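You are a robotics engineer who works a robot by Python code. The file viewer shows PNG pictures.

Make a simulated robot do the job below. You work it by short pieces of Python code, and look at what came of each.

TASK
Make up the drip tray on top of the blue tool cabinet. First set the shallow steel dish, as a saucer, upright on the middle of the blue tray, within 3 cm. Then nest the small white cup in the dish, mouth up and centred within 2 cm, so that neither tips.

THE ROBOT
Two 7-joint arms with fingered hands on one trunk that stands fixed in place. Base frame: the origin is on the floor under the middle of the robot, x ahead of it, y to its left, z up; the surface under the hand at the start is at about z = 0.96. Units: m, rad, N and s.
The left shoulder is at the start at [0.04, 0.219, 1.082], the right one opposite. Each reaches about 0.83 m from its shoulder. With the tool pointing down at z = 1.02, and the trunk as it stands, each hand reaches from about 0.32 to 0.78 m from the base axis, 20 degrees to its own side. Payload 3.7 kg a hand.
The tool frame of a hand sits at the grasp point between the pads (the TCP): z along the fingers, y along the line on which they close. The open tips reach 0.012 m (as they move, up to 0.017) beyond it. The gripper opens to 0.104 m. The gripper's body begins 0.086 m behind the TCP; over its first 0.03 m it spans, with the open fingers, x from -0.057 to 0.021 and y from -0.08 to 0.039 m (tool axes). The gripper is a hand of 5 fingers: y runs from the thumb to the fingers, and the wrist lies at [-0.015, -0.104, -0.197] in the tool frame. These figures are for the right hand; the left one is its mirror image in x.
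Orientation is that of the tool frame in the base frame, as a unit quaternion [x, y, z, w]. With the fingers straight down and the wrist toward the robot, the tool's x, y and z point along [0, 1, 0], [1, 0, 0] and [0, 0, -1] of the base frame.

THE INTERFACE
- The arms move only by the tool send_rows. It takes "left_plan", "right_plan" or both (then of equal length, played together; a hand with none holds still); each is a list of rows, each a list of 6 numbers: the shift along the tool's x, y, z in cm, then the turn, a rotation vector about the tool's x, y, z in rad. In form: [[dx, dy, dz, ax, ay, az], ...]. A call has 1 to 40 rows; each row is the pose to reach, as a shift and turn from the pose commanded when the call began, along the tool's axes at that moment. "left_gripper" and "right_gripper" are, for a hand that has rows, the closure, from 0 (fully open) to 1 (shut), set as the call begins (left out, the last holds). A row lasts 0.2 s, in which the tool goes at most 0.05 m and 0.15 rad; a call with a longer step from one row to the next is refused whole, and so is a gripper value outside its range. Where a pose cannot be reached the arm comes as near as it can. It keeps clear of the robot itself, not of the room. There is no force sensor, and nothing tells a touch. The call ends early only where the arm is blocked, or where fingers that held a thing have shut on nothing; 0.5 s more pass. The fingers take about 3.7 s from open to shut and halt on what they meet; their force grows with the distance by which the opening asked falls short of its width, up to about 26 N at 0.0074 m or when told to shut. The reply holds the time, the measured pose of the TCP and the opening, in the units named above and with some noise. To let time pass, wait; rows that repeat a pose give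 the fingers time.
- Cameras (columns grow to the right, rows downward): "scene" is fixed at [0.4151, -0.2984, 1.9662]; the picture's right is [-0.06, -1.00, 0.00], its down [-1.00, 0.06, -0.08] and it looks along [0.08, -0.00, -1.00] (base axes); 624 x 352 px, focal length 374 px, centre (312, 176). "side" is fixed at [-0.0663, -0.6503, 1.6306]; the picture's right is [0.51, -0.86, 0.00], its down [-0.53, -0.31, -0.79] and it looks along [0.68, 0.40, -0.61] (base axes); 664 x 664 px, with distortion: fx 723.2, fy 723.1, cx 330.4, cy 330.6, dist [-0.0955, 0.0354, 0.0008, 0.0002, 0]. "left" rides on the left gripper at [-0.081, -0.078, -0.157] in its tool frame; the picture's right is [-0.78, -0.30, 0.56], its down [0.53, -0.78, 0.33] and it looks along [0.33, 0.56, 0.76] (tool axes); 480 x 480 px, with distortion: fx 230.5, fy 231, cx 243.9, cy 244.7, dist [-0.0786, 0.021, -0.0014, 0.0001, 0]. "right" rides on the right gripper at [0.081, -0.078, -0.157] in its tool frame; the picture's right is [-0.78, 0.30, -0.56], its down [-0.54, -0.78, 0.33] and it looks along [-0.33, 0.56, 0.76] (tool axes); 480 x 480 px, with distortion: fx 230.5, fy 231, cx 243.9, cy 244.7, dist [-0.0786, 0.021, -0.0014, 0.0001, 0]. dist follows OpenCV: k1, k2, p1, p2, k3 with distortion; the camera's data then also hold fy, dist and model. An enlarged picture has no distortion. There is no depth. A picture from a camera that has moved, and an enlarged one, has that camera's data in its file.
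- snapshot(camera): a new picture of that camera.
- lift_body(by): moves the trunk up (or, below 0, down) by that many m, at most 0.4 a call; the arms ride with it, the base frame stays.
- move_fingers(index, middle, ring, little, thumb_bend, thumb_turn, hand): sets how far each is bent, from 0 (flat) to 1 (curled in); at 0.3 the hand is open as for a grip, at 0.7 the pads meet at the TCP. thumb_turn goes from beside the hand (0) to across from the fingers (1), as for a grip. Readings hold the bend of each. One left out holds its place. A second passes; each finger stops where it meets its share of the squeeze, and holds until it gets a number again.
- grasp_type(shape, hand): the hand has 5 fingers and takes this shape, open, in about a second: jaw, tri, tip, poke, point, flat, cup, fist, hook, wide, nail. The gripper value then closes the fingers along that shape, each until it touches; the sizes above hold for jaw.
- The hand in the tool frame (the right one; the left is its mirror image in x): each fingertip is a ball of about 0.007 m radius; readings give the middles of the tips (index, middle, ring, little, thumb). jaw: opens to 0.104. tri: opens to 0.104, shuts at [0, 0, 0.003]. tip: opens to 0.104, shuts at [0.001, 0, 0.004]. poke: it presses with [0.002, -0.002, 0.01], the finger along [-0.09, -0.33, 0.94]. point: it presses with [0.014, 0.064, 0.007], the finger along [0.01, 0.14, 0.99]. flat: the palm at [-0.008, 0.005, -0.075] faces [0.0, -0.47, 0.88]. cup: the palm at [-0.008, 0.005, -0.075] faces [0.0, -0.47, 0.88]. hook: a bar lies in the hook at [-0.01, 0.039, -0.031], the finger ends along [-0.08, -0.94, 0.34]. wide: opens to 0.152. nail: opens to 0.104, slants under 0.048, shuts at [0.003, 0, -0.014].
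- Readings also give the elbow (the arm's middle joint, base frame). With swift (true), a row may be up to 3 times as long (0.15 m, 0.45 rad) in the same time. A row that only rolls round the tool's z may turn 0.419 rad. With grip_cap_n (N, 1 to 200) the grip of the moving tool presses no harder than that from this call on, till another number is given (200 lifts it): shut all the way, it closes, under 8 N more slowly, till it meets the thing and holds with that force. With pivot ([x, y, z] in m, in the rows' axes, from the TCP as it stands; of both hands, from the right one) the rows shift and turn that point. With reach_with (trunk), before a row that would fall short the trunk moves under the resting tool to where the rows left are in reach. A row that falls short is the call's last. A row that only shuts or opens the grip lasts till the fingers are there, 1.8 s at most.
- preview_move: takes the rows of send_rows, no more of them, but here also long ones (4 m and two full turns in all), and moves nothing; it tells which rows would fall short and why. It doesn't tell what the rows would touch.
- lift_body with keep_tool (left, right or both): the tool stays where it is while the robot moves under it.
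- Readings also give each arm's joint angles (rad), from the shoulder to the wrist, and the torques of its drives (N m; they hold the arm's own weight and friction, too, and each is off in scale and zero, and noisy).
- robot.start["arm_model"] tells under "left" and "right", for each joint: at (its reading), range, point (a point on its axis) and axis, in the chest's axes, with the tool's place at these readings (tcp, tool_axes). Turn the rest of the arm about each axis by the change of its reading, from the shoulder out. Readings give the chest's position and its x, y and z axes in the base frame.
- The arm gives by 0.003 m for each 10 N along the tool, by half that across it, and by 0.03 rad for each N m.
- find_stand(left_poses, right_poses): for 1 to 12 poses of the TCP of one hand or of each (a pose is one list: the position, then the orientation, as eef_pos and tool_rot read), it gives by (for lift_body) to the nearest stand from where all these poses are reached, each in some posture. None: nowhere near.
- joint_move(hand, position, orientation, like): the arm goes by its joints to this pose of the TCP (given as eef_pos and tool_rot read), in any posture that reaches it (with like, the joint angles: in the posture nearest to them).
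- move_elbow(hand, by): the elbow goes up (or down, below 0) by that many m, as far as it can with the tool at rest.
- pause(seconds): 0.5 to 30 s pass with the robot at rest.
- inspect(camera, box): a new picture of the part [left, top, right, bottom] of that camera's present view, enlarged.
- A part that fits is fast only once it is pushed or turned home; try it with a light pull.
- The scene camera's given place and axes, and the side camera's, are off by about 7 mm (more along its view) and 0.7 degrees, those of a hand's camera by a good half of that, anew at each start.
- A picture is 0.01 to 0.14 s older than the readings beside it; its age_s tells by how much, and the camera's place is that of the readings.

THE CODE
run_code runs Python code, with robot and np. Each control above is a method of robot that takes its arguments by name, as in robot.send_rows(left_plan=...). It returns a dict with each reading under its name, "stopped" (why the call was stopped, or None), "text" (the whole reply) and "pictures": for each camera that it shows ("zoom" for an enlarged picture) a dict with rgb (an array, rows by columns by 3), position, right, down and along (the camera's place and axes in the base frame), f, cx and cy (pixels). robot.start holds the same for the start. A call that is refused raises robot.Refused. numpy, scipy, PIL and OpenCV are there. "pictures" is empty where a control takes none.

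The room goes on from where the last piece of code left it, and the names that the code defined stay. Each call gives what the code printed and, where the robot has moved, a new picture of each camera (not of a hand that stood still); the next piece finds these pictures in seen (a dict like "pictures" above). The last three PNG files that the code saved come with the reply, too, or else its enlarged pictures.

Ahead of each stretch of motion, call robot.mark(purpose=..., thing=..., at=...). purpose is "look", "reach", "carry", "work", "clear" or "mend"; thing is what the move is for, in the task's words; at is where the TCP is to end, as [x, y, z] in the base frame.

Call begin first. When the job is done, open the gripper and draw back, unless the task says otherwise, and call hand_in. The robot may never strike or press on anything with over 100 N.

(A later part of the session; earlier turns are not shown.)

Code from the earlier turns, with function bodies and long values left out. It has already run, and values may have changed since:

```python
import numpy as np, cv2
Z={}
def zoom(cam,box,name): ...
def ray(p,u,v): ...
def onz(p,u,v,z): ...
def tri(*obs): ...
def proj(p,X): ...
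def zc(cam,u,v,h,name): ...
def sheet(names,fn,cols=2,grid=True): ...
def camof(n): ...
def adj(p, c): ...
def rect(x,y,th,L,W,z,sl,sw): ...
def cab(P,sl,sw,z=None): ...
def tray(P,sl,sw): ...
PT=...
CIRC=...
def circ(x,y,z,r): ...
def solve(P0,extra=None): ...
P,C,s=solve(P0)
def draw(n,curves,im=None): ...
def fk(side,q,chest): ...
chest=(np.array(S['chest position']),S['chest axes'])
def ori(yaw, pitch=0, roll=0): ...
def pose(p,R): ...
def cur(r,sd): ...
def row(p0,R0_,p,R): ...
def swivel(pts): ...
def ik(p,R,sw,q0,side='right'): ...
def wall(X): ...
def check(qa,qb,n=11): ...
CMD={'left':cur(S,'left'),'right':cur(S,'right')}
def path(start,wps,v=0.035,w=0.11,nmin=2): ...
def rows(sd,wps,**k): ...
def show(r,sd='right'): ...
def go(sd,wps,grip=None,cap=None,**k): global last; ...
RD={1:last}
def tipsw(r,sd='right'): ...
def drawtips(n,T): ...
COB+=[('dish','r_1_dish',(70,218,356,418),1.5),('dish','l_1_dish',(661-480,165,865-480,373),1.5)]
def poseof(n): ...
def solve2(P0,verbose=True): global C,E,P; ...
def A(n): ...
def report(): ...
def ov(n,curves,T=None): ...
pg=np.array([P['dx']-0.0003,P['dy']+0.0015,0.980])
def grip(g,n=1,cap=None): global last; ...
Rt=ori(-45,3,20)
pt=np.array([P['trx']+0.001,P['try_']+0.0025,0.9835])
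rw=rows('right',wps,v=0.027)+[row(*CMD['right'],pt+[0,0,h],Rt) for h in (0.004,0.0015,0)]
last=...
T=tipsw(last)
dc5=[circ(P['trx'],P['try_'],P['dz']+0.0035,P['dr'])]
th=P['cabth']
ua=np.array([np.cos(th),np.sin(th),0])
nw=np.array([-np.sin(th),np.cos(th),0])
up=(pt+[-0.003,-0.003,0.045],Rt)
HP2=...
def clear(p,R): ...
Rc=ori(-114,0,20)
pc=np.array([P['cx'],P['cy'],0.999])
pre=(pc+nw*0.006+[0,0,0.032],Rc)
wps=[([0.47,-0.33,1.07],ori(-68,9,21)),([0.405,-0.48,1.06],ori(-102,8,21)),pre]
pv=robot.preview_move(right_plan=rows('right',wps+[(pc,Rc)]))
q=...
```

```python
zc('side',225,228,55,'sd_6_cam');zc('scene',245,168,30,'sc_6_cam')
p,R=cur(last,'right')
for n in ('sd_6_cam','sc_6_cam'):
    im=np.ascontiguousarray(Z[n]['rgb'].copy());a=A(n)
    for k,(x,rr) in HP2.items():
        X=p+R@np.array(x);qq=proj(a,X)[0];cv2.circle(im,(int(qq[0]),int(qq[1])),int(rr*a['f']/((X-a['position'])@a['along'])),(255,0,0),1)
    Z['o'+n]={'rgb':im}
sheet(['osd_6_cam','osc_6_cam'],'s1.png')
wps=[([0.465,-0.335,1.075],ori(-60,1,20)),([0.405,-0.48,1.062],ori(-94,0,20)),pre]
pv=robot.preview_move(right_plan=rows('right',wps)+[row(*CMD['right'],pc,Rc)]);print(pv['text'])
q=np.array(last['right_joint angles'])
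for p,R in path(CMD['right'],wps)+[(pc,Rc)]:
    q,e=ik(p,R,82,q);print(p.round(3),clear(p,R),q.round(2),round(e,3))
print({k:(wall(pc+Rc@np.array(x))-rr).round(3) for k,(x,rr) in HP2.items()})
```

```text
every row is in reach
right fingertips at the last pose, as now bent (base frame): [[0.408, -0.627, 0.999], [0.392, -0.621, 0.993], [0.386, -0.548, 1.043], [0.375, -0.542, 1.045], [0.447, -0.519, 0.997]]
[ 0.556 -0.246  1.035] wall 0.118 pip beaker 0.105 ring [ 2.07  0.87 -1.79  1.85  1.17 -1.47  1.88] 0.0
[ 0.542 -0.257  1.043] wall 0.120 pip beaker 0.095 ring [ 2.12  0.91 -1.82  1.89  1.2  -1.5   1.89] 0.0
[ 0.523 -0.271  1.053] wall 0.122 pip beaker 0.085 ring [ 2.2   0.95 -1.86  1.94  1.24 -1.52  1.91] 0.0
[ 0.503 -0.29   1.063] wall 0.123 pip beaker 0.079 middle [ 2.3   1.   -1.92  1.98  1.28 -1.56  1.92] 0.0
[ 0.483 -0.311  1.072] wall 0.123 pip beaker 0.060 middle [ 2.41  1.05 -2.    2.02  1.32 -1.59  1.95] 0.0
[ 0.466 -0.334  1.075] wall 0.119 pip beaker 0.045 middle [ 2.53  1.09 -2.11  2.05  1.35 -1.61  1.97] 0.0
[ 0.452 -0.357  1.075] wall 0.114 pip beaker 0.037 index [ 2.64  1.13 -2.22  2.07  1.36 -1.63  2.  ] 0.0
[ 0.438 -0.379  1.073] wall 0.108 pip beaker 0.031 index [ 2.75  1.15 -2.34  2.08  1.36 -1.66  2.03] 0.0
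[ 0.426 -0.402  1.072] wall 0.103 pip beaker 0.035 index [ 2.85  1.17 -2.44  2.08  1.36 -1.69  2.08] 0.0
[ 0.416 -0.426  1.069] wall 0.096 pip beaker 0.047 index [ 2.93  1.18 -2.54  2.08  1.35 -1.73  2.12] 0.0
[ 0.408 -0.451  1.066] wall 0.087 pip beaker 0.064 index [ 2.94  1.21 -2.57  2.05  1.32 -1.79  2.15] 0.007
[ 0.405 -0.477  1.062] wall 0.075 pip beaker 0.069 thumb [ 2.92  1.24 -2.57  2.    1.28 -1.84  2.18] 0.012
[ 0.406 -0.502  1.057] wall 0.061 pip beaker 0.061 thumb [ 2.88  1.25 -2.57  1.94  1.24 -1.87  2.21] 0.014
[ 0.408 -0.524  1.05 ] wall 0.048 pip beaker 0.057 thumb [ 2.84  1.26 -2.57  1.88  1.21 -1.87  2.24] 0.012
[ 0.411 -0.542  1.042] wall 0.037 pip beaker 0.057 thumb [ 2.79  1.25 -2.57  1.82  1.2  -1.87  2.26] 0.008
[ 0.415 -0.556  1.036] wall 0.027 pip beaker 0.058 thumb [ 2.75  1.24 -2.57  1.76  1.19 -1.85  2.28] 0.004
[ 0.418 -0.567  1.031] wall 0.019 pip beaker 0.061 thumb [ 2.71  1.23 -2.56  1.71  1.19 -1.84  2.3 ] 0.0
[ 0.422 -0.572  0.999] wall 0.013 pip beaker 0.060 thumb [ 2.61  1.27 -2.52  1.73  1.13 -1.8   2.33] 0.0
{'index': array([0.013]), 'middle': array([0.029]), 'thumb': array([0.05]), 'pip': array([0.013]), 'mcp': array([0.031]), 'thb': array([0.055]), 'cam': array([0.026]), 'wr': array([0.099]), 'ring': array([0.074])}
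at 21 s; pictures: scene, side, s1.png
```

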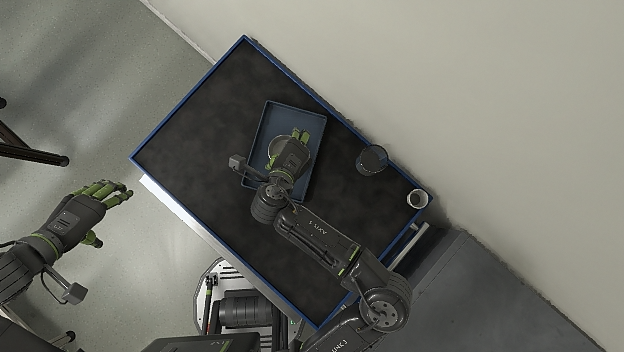

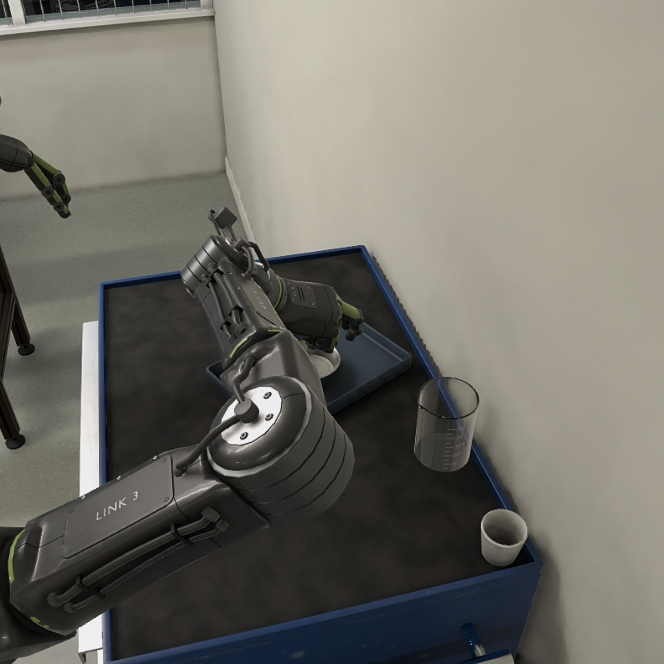

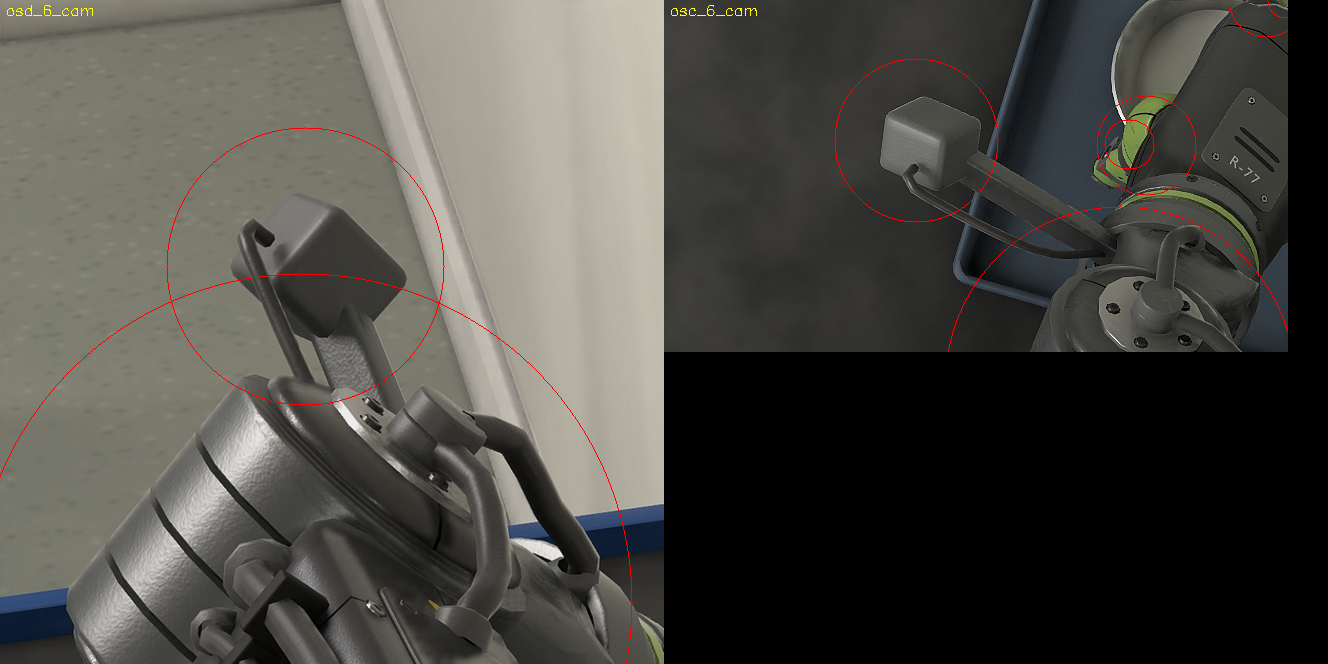

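```python
Rc=ori(-117,0,19)
pre=(pc+nw*0.006+[0,0,0.032],Rc)
wps=[([0.465,-0.33,1.08],ori(-64,4,20)),([0.403,-0.48,1.065],ori(-100,3,20)),pre]
pv=robot.preview_move(right_plan=rows('right',wps,v=0.03)+[row(*CMD['right'],pc,Rc)]);print(pv['text'])
q=np.array(last['right_joint angles'])
for p,R in path(CMD['right'],wps)[4::2]+[(pc,Rc)]:
    q,e=ik(p,R,82,q);print(p.round(3),clear(p,R),q.round(2),round(e,3))
if pv['text'].startswith('every'):
    robot.mark(purpose='reach',thing='small white cup',at=pc.tolist())
    go('right',wps,grip=0.3,v=0.03)
    RD[7]=last;T=tipsw(last);cc=[circ(*CIRC['cup'](P))]
    zc('side',500,510,70,'sd_7_cup');zc('right',232,285,85,'r_7_cup');zc('scene',284,152,60,'sc_7_dish');zc('left',362,115,45,'l_7_dish');zc('side',310,365,55,'sd_7_dish')
    sheet([ov('sd_7_cup',cc,T),ov('r_7_cup',cc,T)],'s1.png');sheet(['sc_7_dish','l_7_dish'],'s2.png');sheet(['sd_7_dish'],'s3.png',1)
```

```text
every row is in reach
right fingertips at the last pose, as now bent (base frame): [[0.405, -0.626, 0.999], [0.39, -0.619, 0.993], [0.388, -0.546, 1.044], [0.378, -0.54, 1.046], [0.449, -0.52, 0.997]]
[ 0.477 -0.314  1.078] wall 0.127 pip beaker 0.060 middle [ 2.38  1.03 -1.95  2.04  1.28 -1.69  2.03] 0.0
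[ 0.446 -0.36   1.079] wall 0.120 pip beaker 0.042 index [ 2.55  1.1  -2.11  2.09  1.3  -1.78  2.12] 0.0
[ 0.421 -0.405  1.075] wall 0.110 pip beaker 0.047 index [ 2.69  1.15 -2.28  2.1   1.3  -1.85  2.21] 0.0
[ 0.405 -0.458  1.069] wall 0.092 pip beaker 0.074 thumb [ 2.81  1.18 -2.46  2.04  1.28 -1.91  2.28] 0.0
[ 0.405 -0.512  1.056] wall 0.061 pip beaker 0.056 thumb [ 2.81  1.2  -2.55  1.89  1.25 -1.91  2.31] 0.0
[ 0.414 -0.553  1.038] wall 0.032 pip beaker 0.056 thumb [ 2.7   1.22 -2.52  1.74  1.21 -1.89  2.33] 0.0
[ 0.422 -0.572  0.999] wall 0.015 pip beaker 0.059 thumb [ 2.53  1.26 -2.44  1.69  1.15 -1.85  2.36] 0.0
t 25.7 stopped None
eef_pos [0.4175, -0.5685, 1.0319]
tool_rot [0.959, -0.229, 0.16, 0.039]
width 0.0744
bend [0.42, 0.42, 0.95, 0.96, 0.41, 0.99]
fingertips [[0.0088, 0.0436, 0.0043], [-0.0086, 0.0433, 0.0033], [-0.0258, -0.0075, -0.0551], [-0.0358, -0.0086, -0.0611], [0.0, -0.0455, 0.003]]
joint angles [2.529, 1.258, -2.316, 1.682, 1.141, -1.95, 2.299]
joint torques [7.78, -11.05, 6.34, -1.55, -0.57, -0.21, -0.01]
elbow [0.1142, -0.517, 1.1611]
chest [0.0008, -0.0011, 1.0801] err [-0.0007 -0.0011  0.0009] [-0.0007 -0.0006 -0.0026]
tips [[0.4065, -0.6118, 1.0308], [0.3916, -0.6039, 1.0261], [0.3832, -0.5426, 1.0756], [0.3735, -0.5365, 1.078], [0.4389, -0.5284, 1.029]]
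at 26 s; pictures: scene, right, side, s1.png, s2.png, s3.png
```

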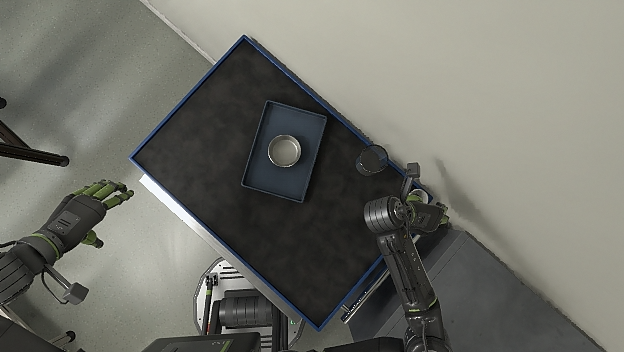

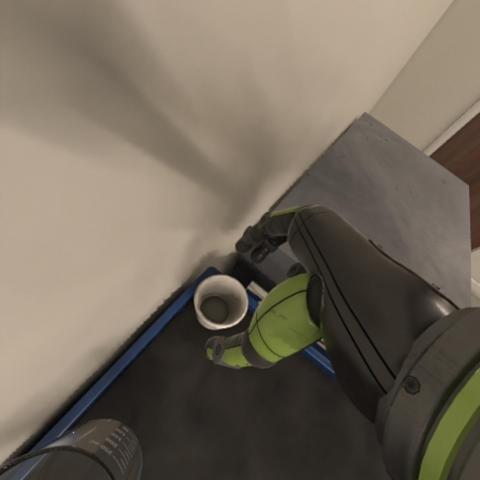

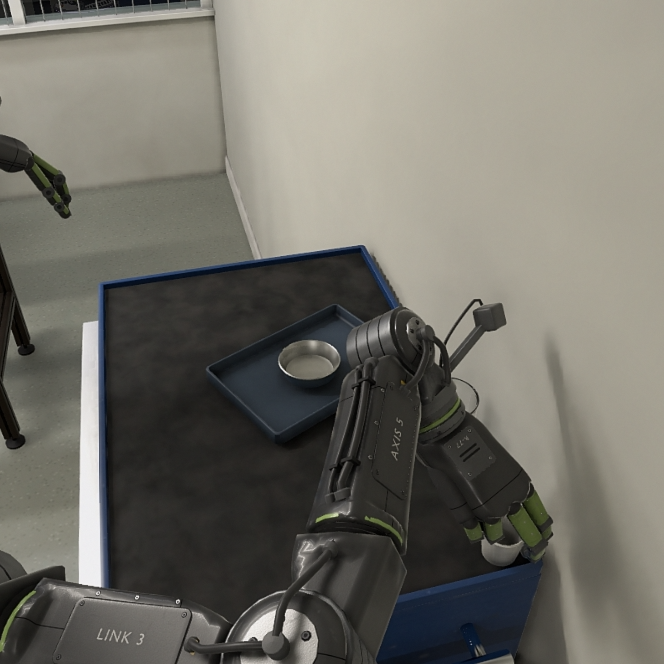

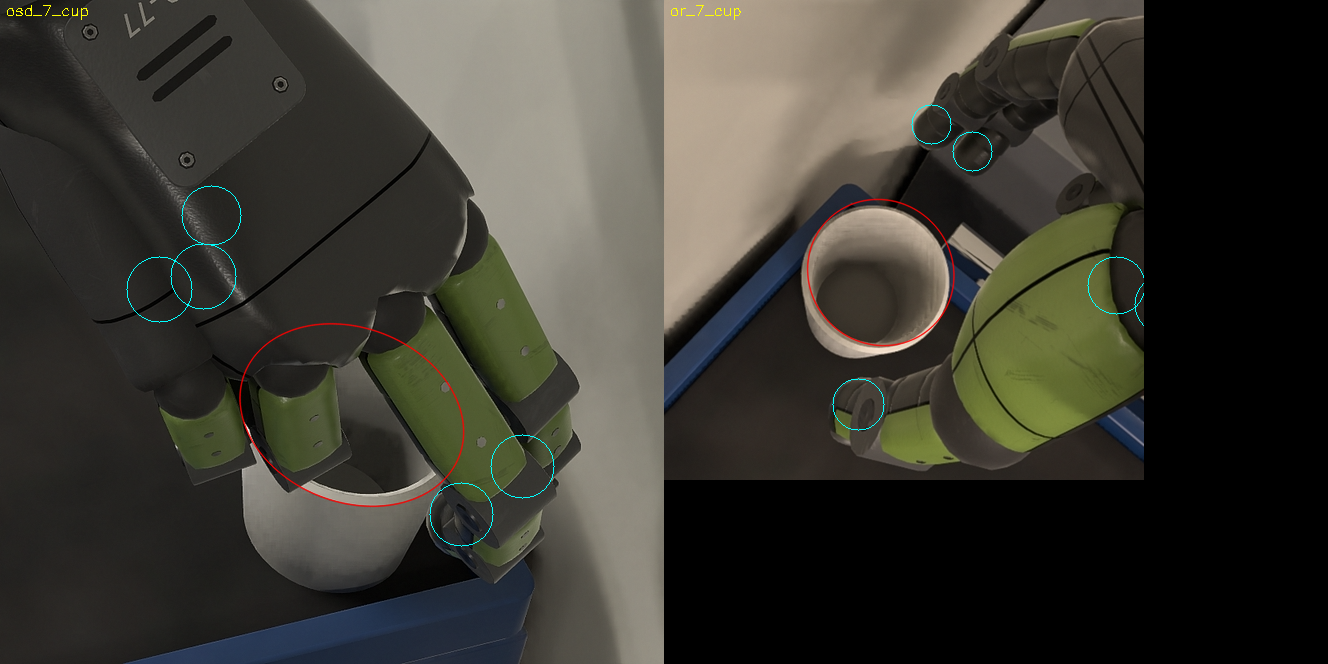

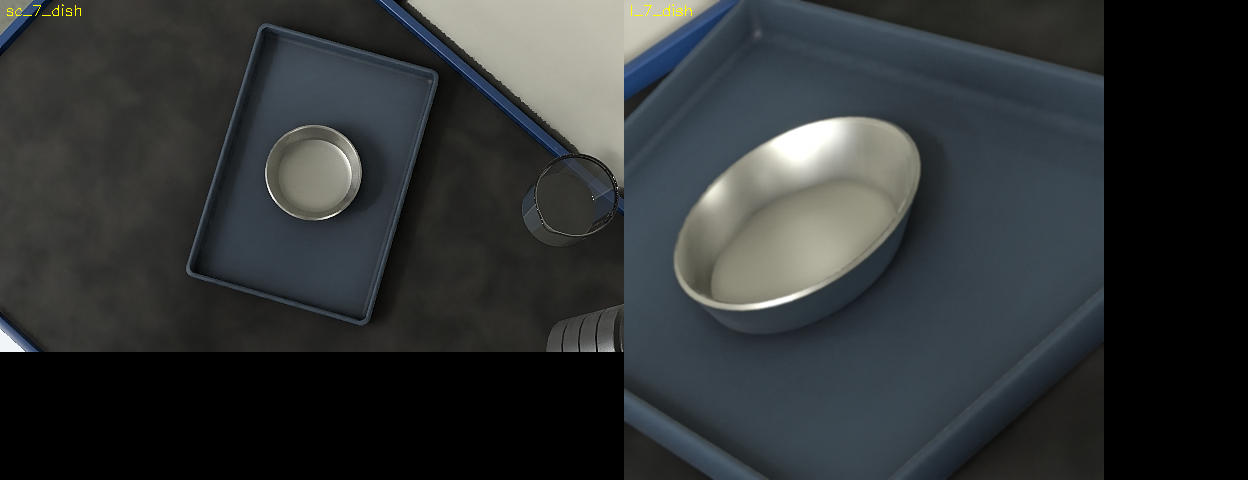

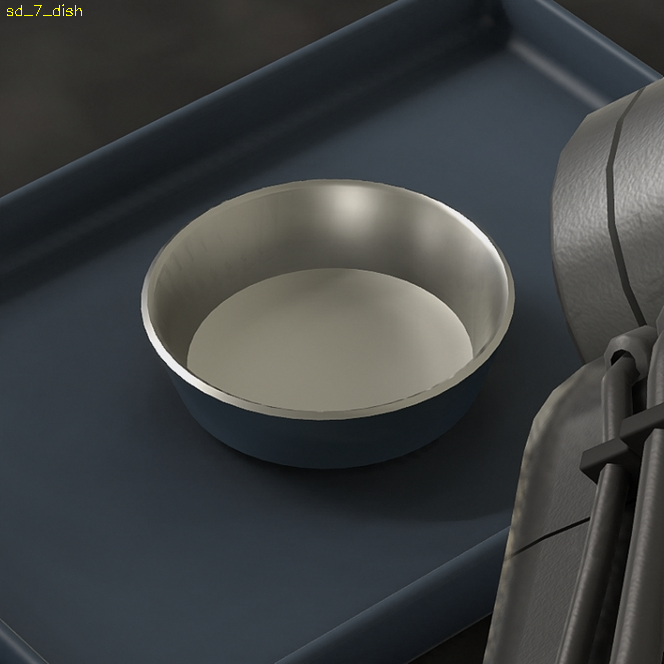

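```python
CIRC['dish2']=lambda P:(P['ex'],P['ey'],P['ez'],P['dr'])
COB+=[('cup','r_7_cup',(144,205,288,350),1.5),('dish2','sc_7_dish',(265,125,362,220),1),('dish2','sd_7_dish',(141,179,515,419),1.5),('dish2','l_7_dish',(674-624,116,921-624,310),1.5)]
solve2({**P,'ex':0.57,'ey':-0.237,'ez':0.99},False)
print(E[('r',7)])
cc=[circ(*CIRC['cup'](P))]
zc('right',222,300,42,'r_7_cupz')
sheet([ov('r_7_cupz',cc+[circ(P['cx'],P['cy'],P['topz'],0.018)]),ov('sd_7_dish',[circ(*CIRC['dish2'](P)),circ(P['ex'],P['ey'],P['ez']-0.0225,0.0335)])],'s1.png')
```

```text
cost 60.94128133905929 221 max 2.418956383453917
cabx 0.4999+-0.0008 | caby -0.2201+-0.0007 | cabth 0.7843+-0.0019 | cabL 0.6614+-0.0017 | cabW 0.4420+-0.0012 | cabz 0.9714+-0.0012 | topz 0.9610+-0.0012 | trx 0.5700+-0.0009 | try_ -0.2364+-0.0007 | trth -0.3419+-0.0035 | trL 0.2323+-0.0012 | trW 0.1636+-0.0009 | trz 0.9831+-0.0011 | dx 0.7513+-0.0011 | dy -0.1073+-0.0008 | dz 0.9864+-0.0010 | dr 0.0429+-0.0001 | cx 0.4224+-0.0008 | cy -0.5710+-0.0010 | cz 1.0036+-0.0012 | cr 0.0249+-0.0001 | bx 0.5257+-0.0012 | by -0.4566+-0.0009 | bz 1.0553+-0.0016 | br 0.0357+-0.0005 | ex 0.5689+-0.0009 | ey -0.2367+-0.0007 | ez 0.9899+-0.0011
[ 0.0001 -0.0006 -0.0003  0.0012  0.0003  0.    ]
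at 26 s; pictures: s1.png
```

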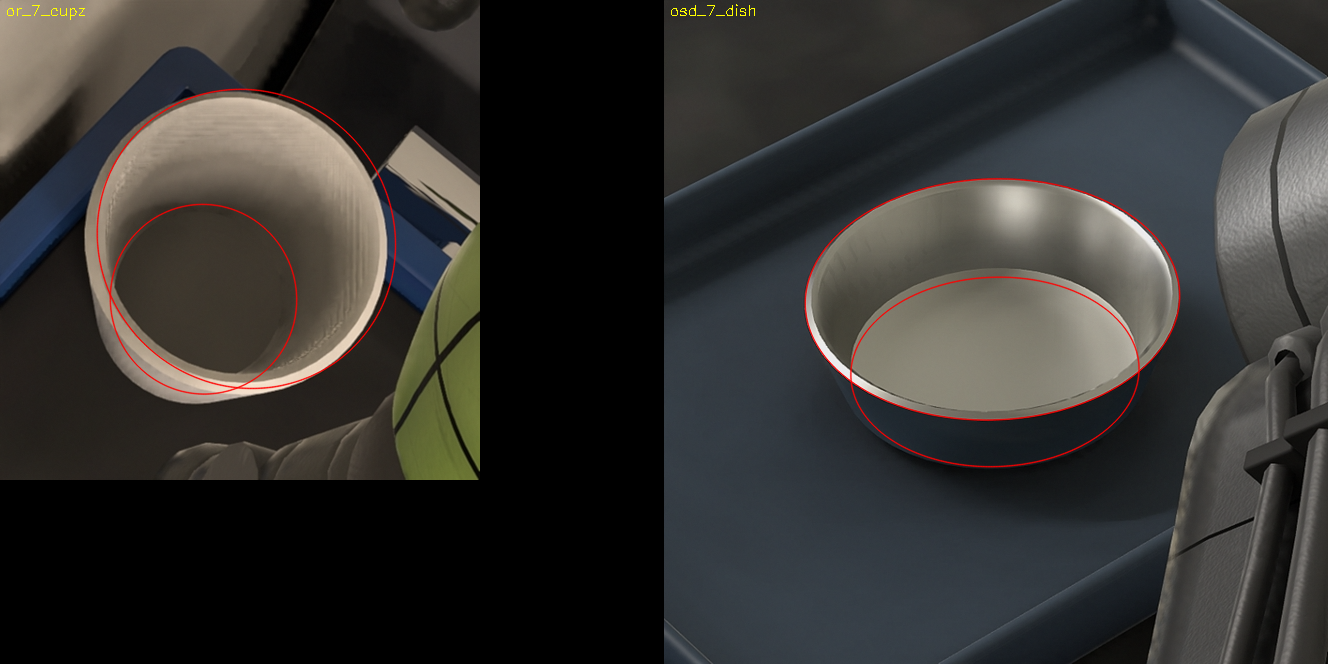

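```python
COB=[c for c in COB if c[1]!='r_7_cup']+[('cup','r_7_cupz',(85,93,387,394),1.5)]
solve2(P,False)
cc=[circ(*CIRC['cup'](P))]
pc=np.array([P['cx']+0.0004,P['cy']+0.0008,0.9965]);print(pc,clear(pc,Rc))
robot.mark(purpose='reach',thing='small white cup',at=pc.tolist())
r=go('right',[(pc+nw*0.001+[0,0,0.015],Rc),(pc,Rc)],v=0.013)
if r['stopped'] is None and np.linalg.norm(cur(r,'right')[0]-pc)<0.003:
    r=grip(1.0,1,8)
RD[8]=last;T=tipsw(last)
zc('side',505,530,70,'sd_8_cup');zc('right',240,290,85,'r_8_cup')
sheet([ov('sd_8_cup',cc,T),ov('r_8_cup',cc,T)],'s1.png')
```

```text
cost 61.15627419125628 221 max 2.464682357922186
cabx 0.5003+-0.0008 | caby -0.2203+-0.0007 | cabth 0.7850+-0.0019 | cabL 0.6605+-0.0017 | cabW 0.4415+-0.0012 | cabz 0.9715+-0.0012 | topz 0.9612+-0.0012 | trx 0.5704+-0.0009 | try_ -0.2365+-0.0007 | trth -0.3413+-0.0035 | trL 0.2320+-0.0012 | trW 0.1633+-0.0009 | trz 0.9831+-0.0011 | dx 0.7512+-0.0011 | dy -0.1074+-0.0008 | dz 0.9864+-0.0010 | dr 0.0429+-0.0001 | cx 0.4232+-0.0008 | cy -0.5707+-0.0009 | cz 1.0037+-0.0011 | cr 0.0249+-0.0001 | bx 0.5263+-0.0012 | by -0.4564+-0.0009 | bz 1.0554+-0.0016 | br 0.0356+-0.0005 | ex 0.5692+-0.0009 | ey -0.2367+-0.0007 | ez 0.9899+-0.0011
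[ 0.4236 -0.5699  0.9965] wall 0.015 pip beaker 0.058 thumb
t 27.0 stopped None
eef_pos [0.4236, -0.5696, 0.9946]
tool_rot [0.959, -0.229, 0.16, 0.039]
width 0.0744
bend [0.42, 0.42, 0.95, 0.96, 0.41, 0.99]
fingertips [[0.0088, 0.0436, 0.0043], [-0.0086, 0.0433, 0.0033], [-0.0258, -0.0075, -0.0551], [-0.0358, -0.0086, -0.0611], [0.0, -0.0455, 0.003]]
joint angles [2.447, 1.274, -2.323, 1.695, 1.121, -1.883, 2.353]
joint torques [7.83, -10.29, 6.26, -1.51, -0.62, -0.11, 0.03]
elbow [0.1197, -0.516, 1.1525]
chest [0.0008, -0.0011, 1.0801] err [-0.      0.0003 -0.0019] [-0.0007 -0.0006 -0.0026]
tips [[0.4126, -0.6129, 0.9935], [0.3977, -0.605, 0.9888], [0.3893, -0.5437, 1.0383], [0.3796, -0.5376, 1.0407], [0.445, -0.5295, 0.9917]]
t 29.1 stopped None
eef_pos [0.4237, -0.5694, 0.9947]
tool_rot [0.959, -0.229, 0.16, 0.039]
width 0.0395
bend [0.57, 0.57, 0.98, 0.99, 0.54, 1.0]
fingertips [[0.0088, 0.0241, 0.0039], [-0.0095, 0.0239, 0.0034], [-0.0242, -0.0069, -0.0595], [-0.0355, -0.0079, -0.0664], [0.0004, -0.0316, 0.0032]]
joint angles [2.447, 1.272, -2.323, 1.693, 1.121, -1.883, 2.353]
joint torques [8.09, -10.02, 6.49, -1.54, -0.68, -0.19, -0.06]
elbow [0.1184, -0.5158, 1.1571]
chest [0.0008, -0.001, 1.0801] err [ 0.0001  0.0005 -0.0018] [-0.0007 -0.0006 -0.0026]
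tips [[0.4214, -0.5952, 0.9939], [0.4059, -0.5872, 0.9884], [0.3892, -0.5441, 1.0431], [0.3781, -0.5374, 1.0459], [0.4392, -0.5419, 0.9918]]
at 29 s; pictures: scene, right, side, s1.png
```

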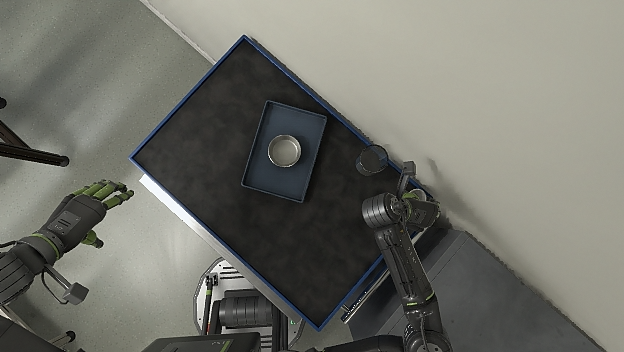

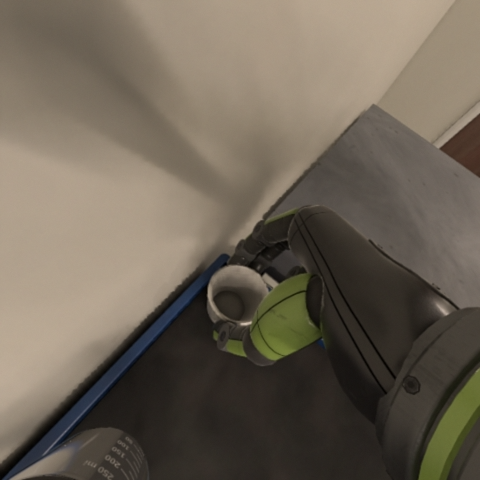

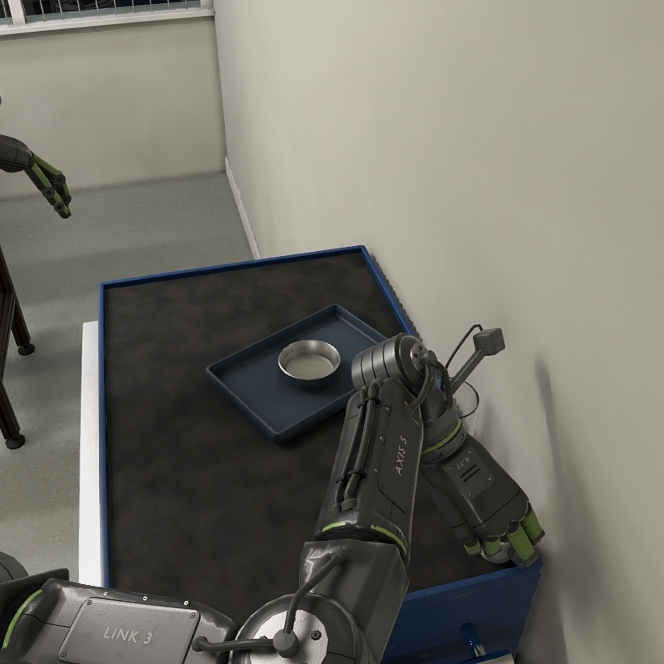

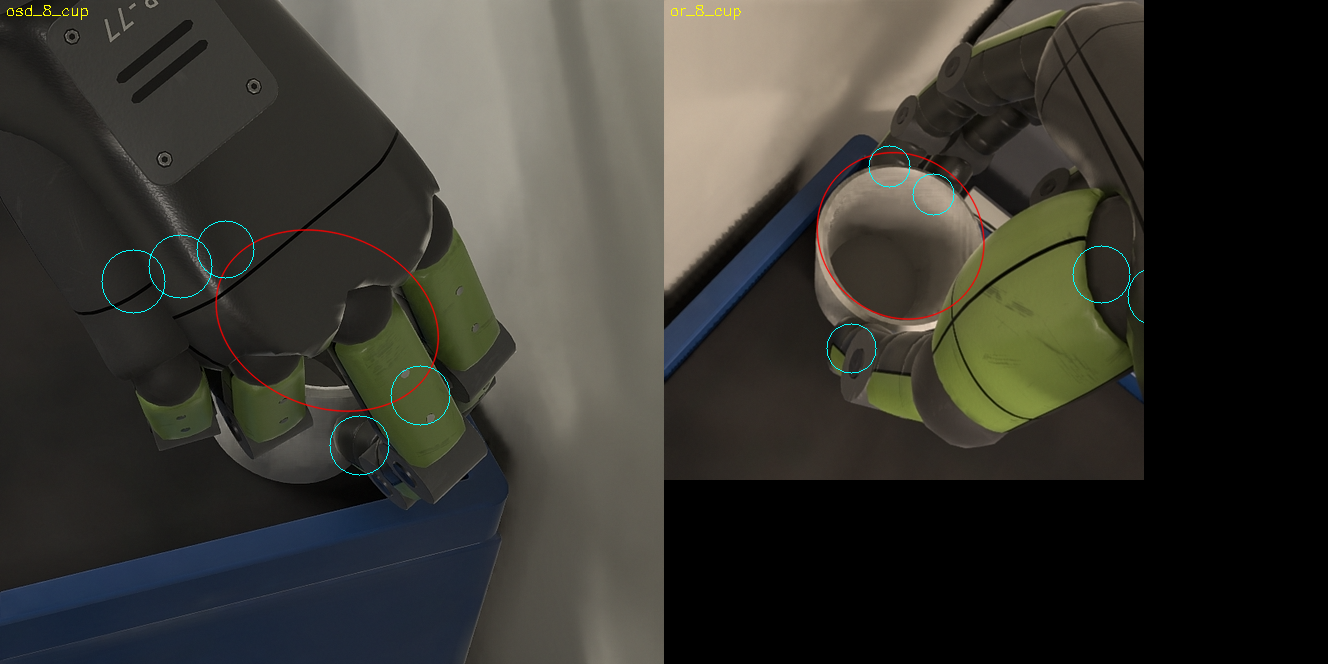

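```python
pe=np.array([P['ex'],P['ey'],0.9947+0.009])
robot.mark(purpose='carry',thing='small white cup',at=pe.tolist())
r=go('right',[(pc+nw*0.002+[0,0,0.017],Rc),(pc+nw*0.018+ua*0.006+[0,0,0.04],ori(-115,0,19))],v=0.015)
RD[9]=last;T=tipsw(last)
dd=cur(last,'right')[0]-cur(RD[8],'right')[0];c9=[cc[0]+dd]
zc('side',495,505,60,'sd_9_cup');zc('right',240,290,85,'r_9_cup');zc('scene',416,200,30,'sc_9_cup')
sheet([ov('sd_9_cup',c9,T),ov('r_9_cup',c9,T)],'s1.png');sheet([ov('sc_9_cup',c9,T)],'s2.png',1)
```

```text
t 30.3 stopped None
eef_pos [0.4154, -0.5533, 1.0359]
tool_rot [0.963, -0.214, 0.16, 0.035]
width 0.0392
bend [0.57, 0.57, 1.0, 1.0, 0.55, 1.0]
fingertips [[0.0088, 0.0241, 0.0039], [-0.0095, 0.0239, 0.0034], [-0.0258, -0.0034, -0.0654], [-0.0372, -0.005, -0.0708], [0.0005, -0.0314, 0.0028]]
joint angles [2.513, 1.269, -2.262, 1.733, 1.143, -1.984, 2.3]
joint torques [8.16, -9.59, 6.43, -1.88, -0.61, -0.22, -0.06]
elbow [0.1117, -0.5153, 1.1636]
chest [0.0007, -0.0008, 1.0801] err [ 0.0002 -0.0004 -0.0006] [ 0.0007 -0.0026  0.0011]
tips [[0.4139, -0.5792, 1.035], [0.3981, -0.5716, 1.0296], [0.3755, -0.531, 1.0895], [0.3649, -0.5242, 1.0909], [0.4299, -0.5254, 1.0334]]
at 30 s; pictures: scene, right, side, s1.png, s2.png
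```

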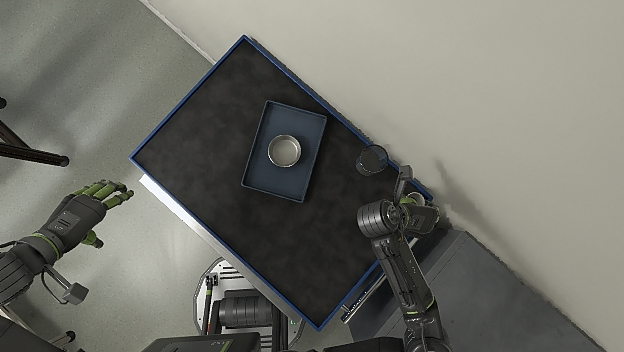

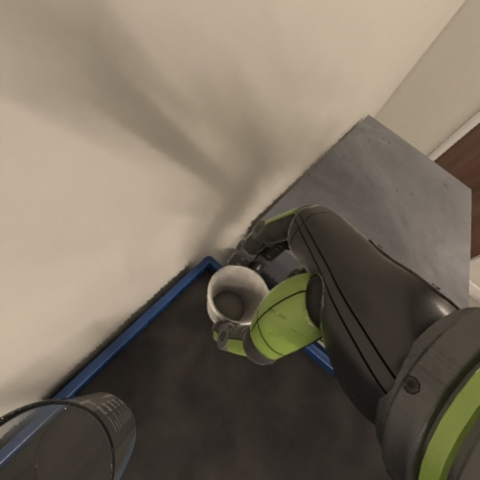

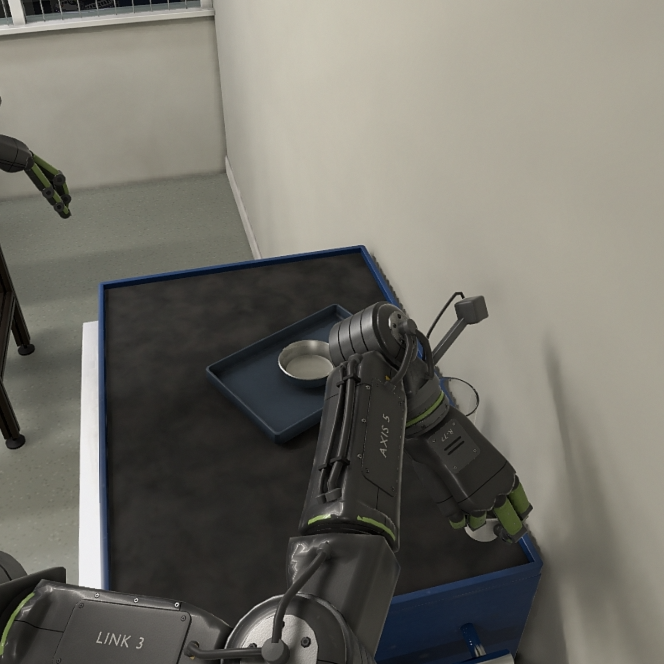

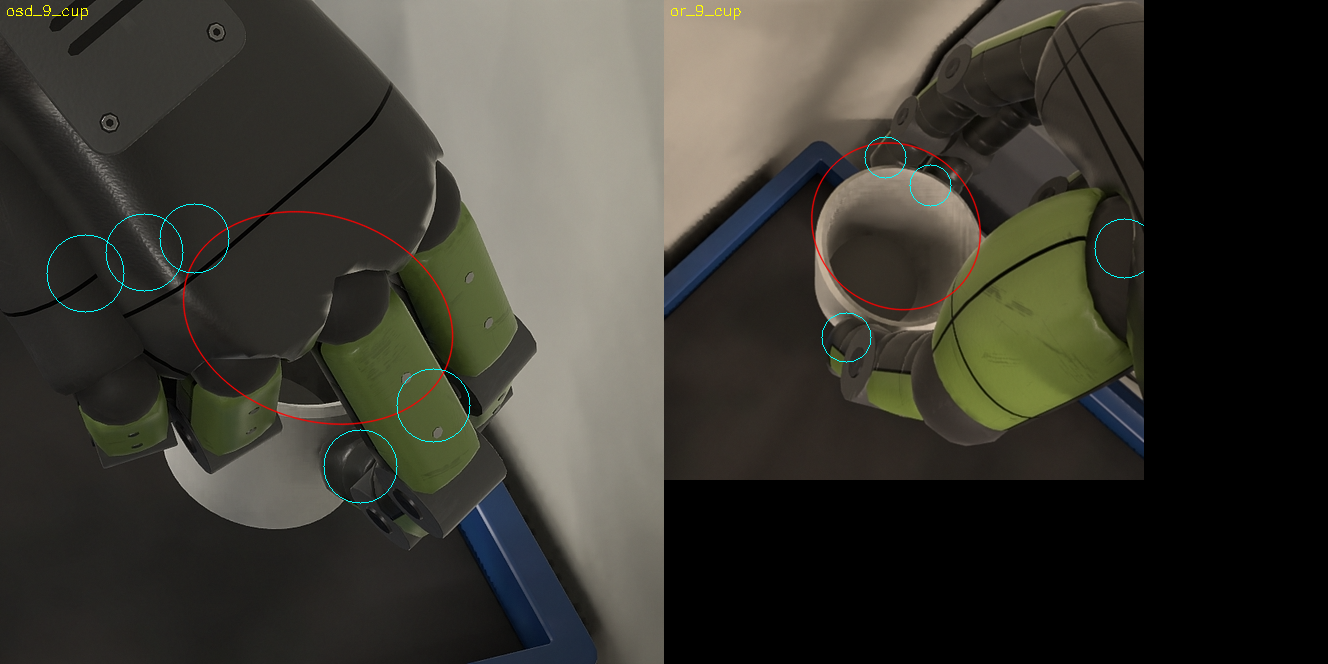

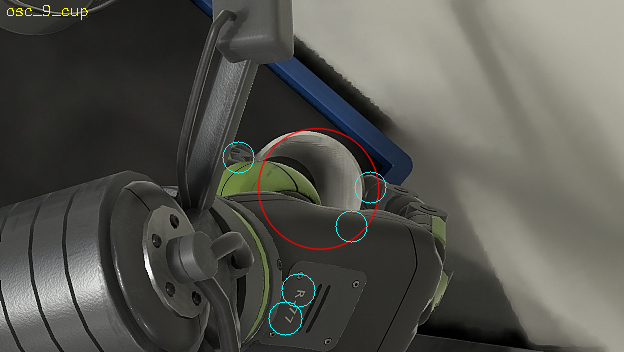

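```python
Re=ori(-52,0,19)
pe=np.array([P['ex'],P['ey'],1.0037])+Re[:,1]*0.0022
wps=[([0.402,-0.47,1.052],ori(-95,0,19)),([0.462,-0.33,1.056],ori(-62,0,19)),(pe+[-0.012,-0.009,0.042],Re),(pe+[0,0,0.022],Re)]
pv=robot.preview_move(right_plan=rows('right',wps,v=0.028)+[row(*CMD['right'],pe,Re)]);print(pv['text'])
for p,R in path(CMD['right'],wps,v=0.028): print(p.round(3),clear(p,R),'cup-beaker',round(np.hypot(p[0]-P['bx'],p[1]-P['by'])-0.065,3))
if pv['text'].startswith('every'):
    robot.mark(purpose='carry',thing='small white cup',at=pe.tolist())
    go('right',wps,v=0.028)
    RD[10]=last;T=tipsw(last);h=cur(last,'right')[0][2]-0.9947
    c10=[circ(P['ex'],P['ey'],P['cz']+h,P['cr']),circ(P['ex'],P['ey'],P['topz']+h,0.018),circ(*CIRC['dish2'](P))]
    zc('right',232,295,75,'r_10_cup');zc('left',364,100,45,'l_10_cup');zc('scene',283,150,30,'sc_10_cup')
    sheet([ov('l_10_cup',c10,T),ov('r_10_cup',c10,T)],'s1.png');sheet([ov('sc_10_cup',c10,T)],'s2.png',1)
```

```text
every row is in reach
right fingertips at the last pose, as now bent (base frame): [[0.593, -0.251, 1.003], [0.58, -0.262, 0.997], [0.533, -0.263, 1.057], [0.522, -0.27, 1.059], [0.552, -0.213, 1.001]]
[ 0.411 -0.542  1.039] wall 0.039 pip beaker 0.055 thumb cup-beaker 0.078
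[ 0.408 -0.528  1.042] wall 0.048 pip beaker 0.055 thumb cup-beaker 0.074
[ 0.405 -0.511  1.046] wall 0.059 pip beaker 0.058 thumb cup-beaker 0.068
[ 0.403 -0.49   1.05 ] wall 0.072 pip beaker 0.064 thumb cup-beaker 0.063
[ 0.402 -0.466  1.052] wall 0.085 pip beaker 0.074 thumb cup-beaker 0.06
[ 0.406 -0.441  1.053] wall 0.096 pip beaker 0.064 index cup-beaker 0.056
[ 0.414 -0.415  1.054] wall 0.105 pip beaker 0.048 index cup-beaker 0.055
[ 0.425 -0.39   1.055] wall 0.112 pip beaker 0.037 index cup-beaker 0.056
[ 0.438 -0.367  1.056] wall 0.117 pip beaker 0.035 index cup-beaker 0.061
[ 0.451 -0.346  1.056] wall 0.121 pip beaker 0.042 index cup-beaker 0.069
[ 0.465 -0.326  1.056] wall 0.125 pip beaker 0.051 middle cup-beaker 0.079
[ 0.484 -0.306  1.055] wall 0.125 pip beaker 0.063 middle cup-beaker 0.092
[ 0.506 -0.286  1.054] wall 0.123 pip beaker 0.080 middle cup-beaker 0.106
[ 0.528 -0.27   1.052] wall 0.119 pip beaker 0.088 ring cup-beaker 0.122
[ 0.546 -0.257  1.049] wall 0.115 pip beaker 0.097 ring cup-beaker 0.136
[ 0.558 -0.248  1.046] wall 0.113 pip beaker 0.105 ring cup-beaker 0.146
[ 0.565 -0.242  1.037] wall 0.112 pip beaker 0.110 ring cup-beaker 0.153
[ 0.571 -0.238  1.026] wall 0.111 pip beaker 0.115 ring cup-beaker 0.157
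t 35.0 stopped None
eef_pos [0.5695, -0.2388, 1.0263]
tool_rot [0.932, 0.322, 0.155, -0.055]
width 0.0392
bend [0.57, 0.57, 1.0, 1.0, 0.55, 1.0]
fingertips [[0.0088, 0.0241, 0.0039], [-0.0095, 0.0239, 0.0034], [-0.0252, -0.0035, -0.0668], [-0.0372, -0.005, -0.0708], [0.0005, -0.0314, 0.0028]]
joint angles [2.225, 0.733, -2.047, 1.749, 1.319, -1.382, 1.998]
joint torques [12.16, -2.67, 6.32, -3.06, -0.79, 0.18, -0.07]
elbow [0.2426, -0.4157, 1.2248]
chest [0.002, -0.0004, 1.0814] err [-0.001  -0.0003  0.0006] [ 0.0034 -0.0011 -0.0015]
tips [[0.5919, -0.2518, 1.0254], [0.5781, -0.2625, 1.0199], [0.5316, -0.2643, 1.0813], [0.5208, -0.2709, 1.0812], [0.5512, -0.2132, 1.0239]]
at 35 s; pictures: scene, right, side, s1.png, s2.png
```

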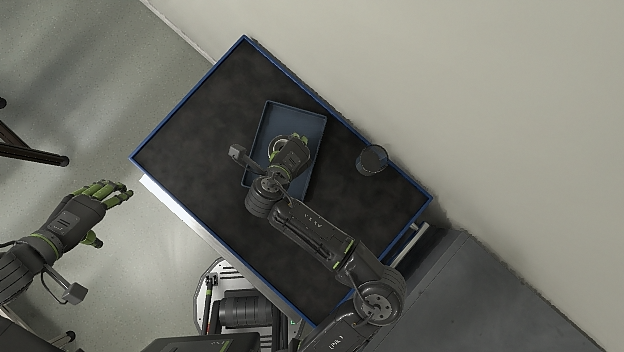

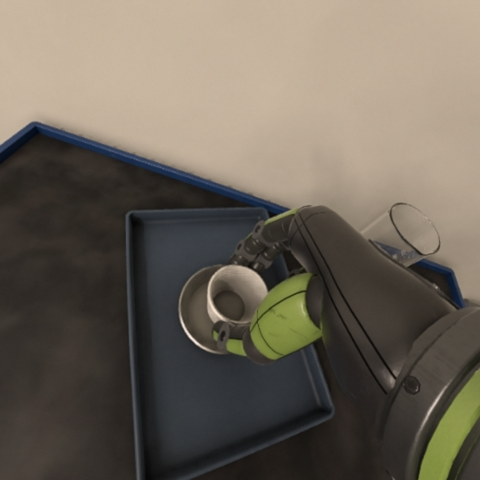

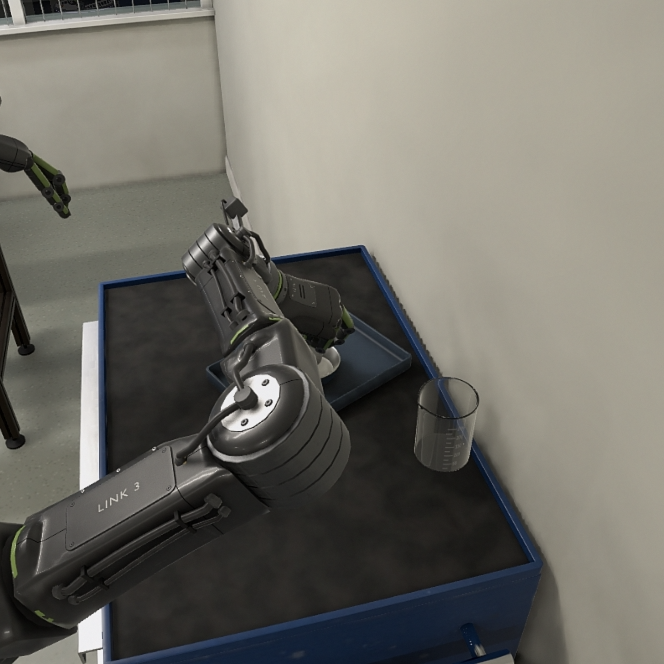

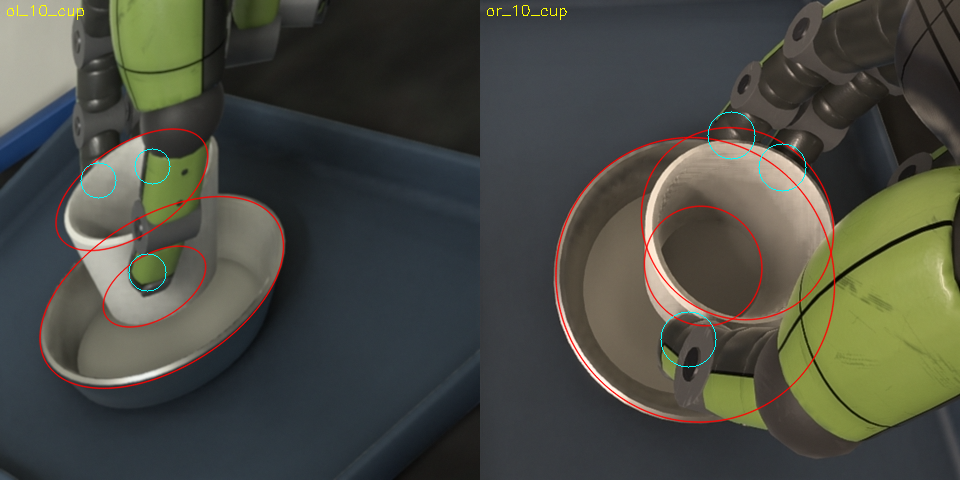

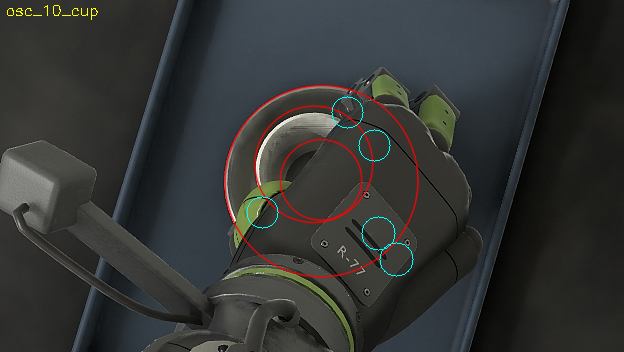

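```python
pe2=pe+[0.0022,0.0005,0]
robot.mark(purpose='carry',thing='small white cup',at=pe2.tolist())
rw=[row(*CMD['right'],pe2+[0,0,h],Re) for h in (0.015,0.008,0.003,0)]
last=robot.send_rows(right_plan=rw);CMD['right']=(pe2,Re);show(last)
RD[11]=last;T=tipsw(last);h=cur(last,'right')[0][2]-0.9947
c10=[circ(P['ex'],P['ey'],P['cz']+h,P['cr']),circ(P['ex'],P['ey'],P['topz']+h,0.018),circ(*CIRC['dish2'](P))]
zc('right',232,295,75,'r_11_cup');zc('left',362,108,40,'l_11_cup');zc('scene',283,150,30,'sc_11_cup')
sheet(['l_11_cup',ov('l_11_cup',c10,T),'r_10_cup','r_11_cup'],'s1.png');sheet([ov('sc_11_cup',c10,T)],'s2.png',1)
```

```text
t 36.2 stopped None
eef_pos [0.5737, -0.2371, 1.004]
tool_rot [0.932, 0.322, 0.155, -0.055]
width 0.0375
bend [0.57, 0.57, 1.0, 1.0, 0.53, 1.0]
fingertips [[0.0088, 0.0241, 0.0039], [-0.0095, 0.0239, 0.0034], [-0.0252, -0.0035, -0.0668], [-0.0372, -0.005, -0.0708], [0.0009, -0.0304, 0.0034]]
joint angles [2.201, 0.73, -2.082, 1.766, 1.288, -1.344, 2.039]
joint torques [12.1, -3.23, 6.32, -3.37, -0.7, 0.12, -0.03]
elbow [0.2442, -0.417, 1.2183]
chest [0.0028, -0.0015, 1.0807] err [0.001  0.0009 0.0003] [ 0.0034 -0.0011 -0.0015]
tips [[0.5961, -0.2501, 1.0031], [0.5823, -0.2608, 0.9976], [0.5358, -0.2626, 1.059], [0.525, -0.2692, 1.0589], [0.5565, -0.212, 1.0012]]
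at 36 s; pictures: scene, right, side, s1.png, s2.png
```

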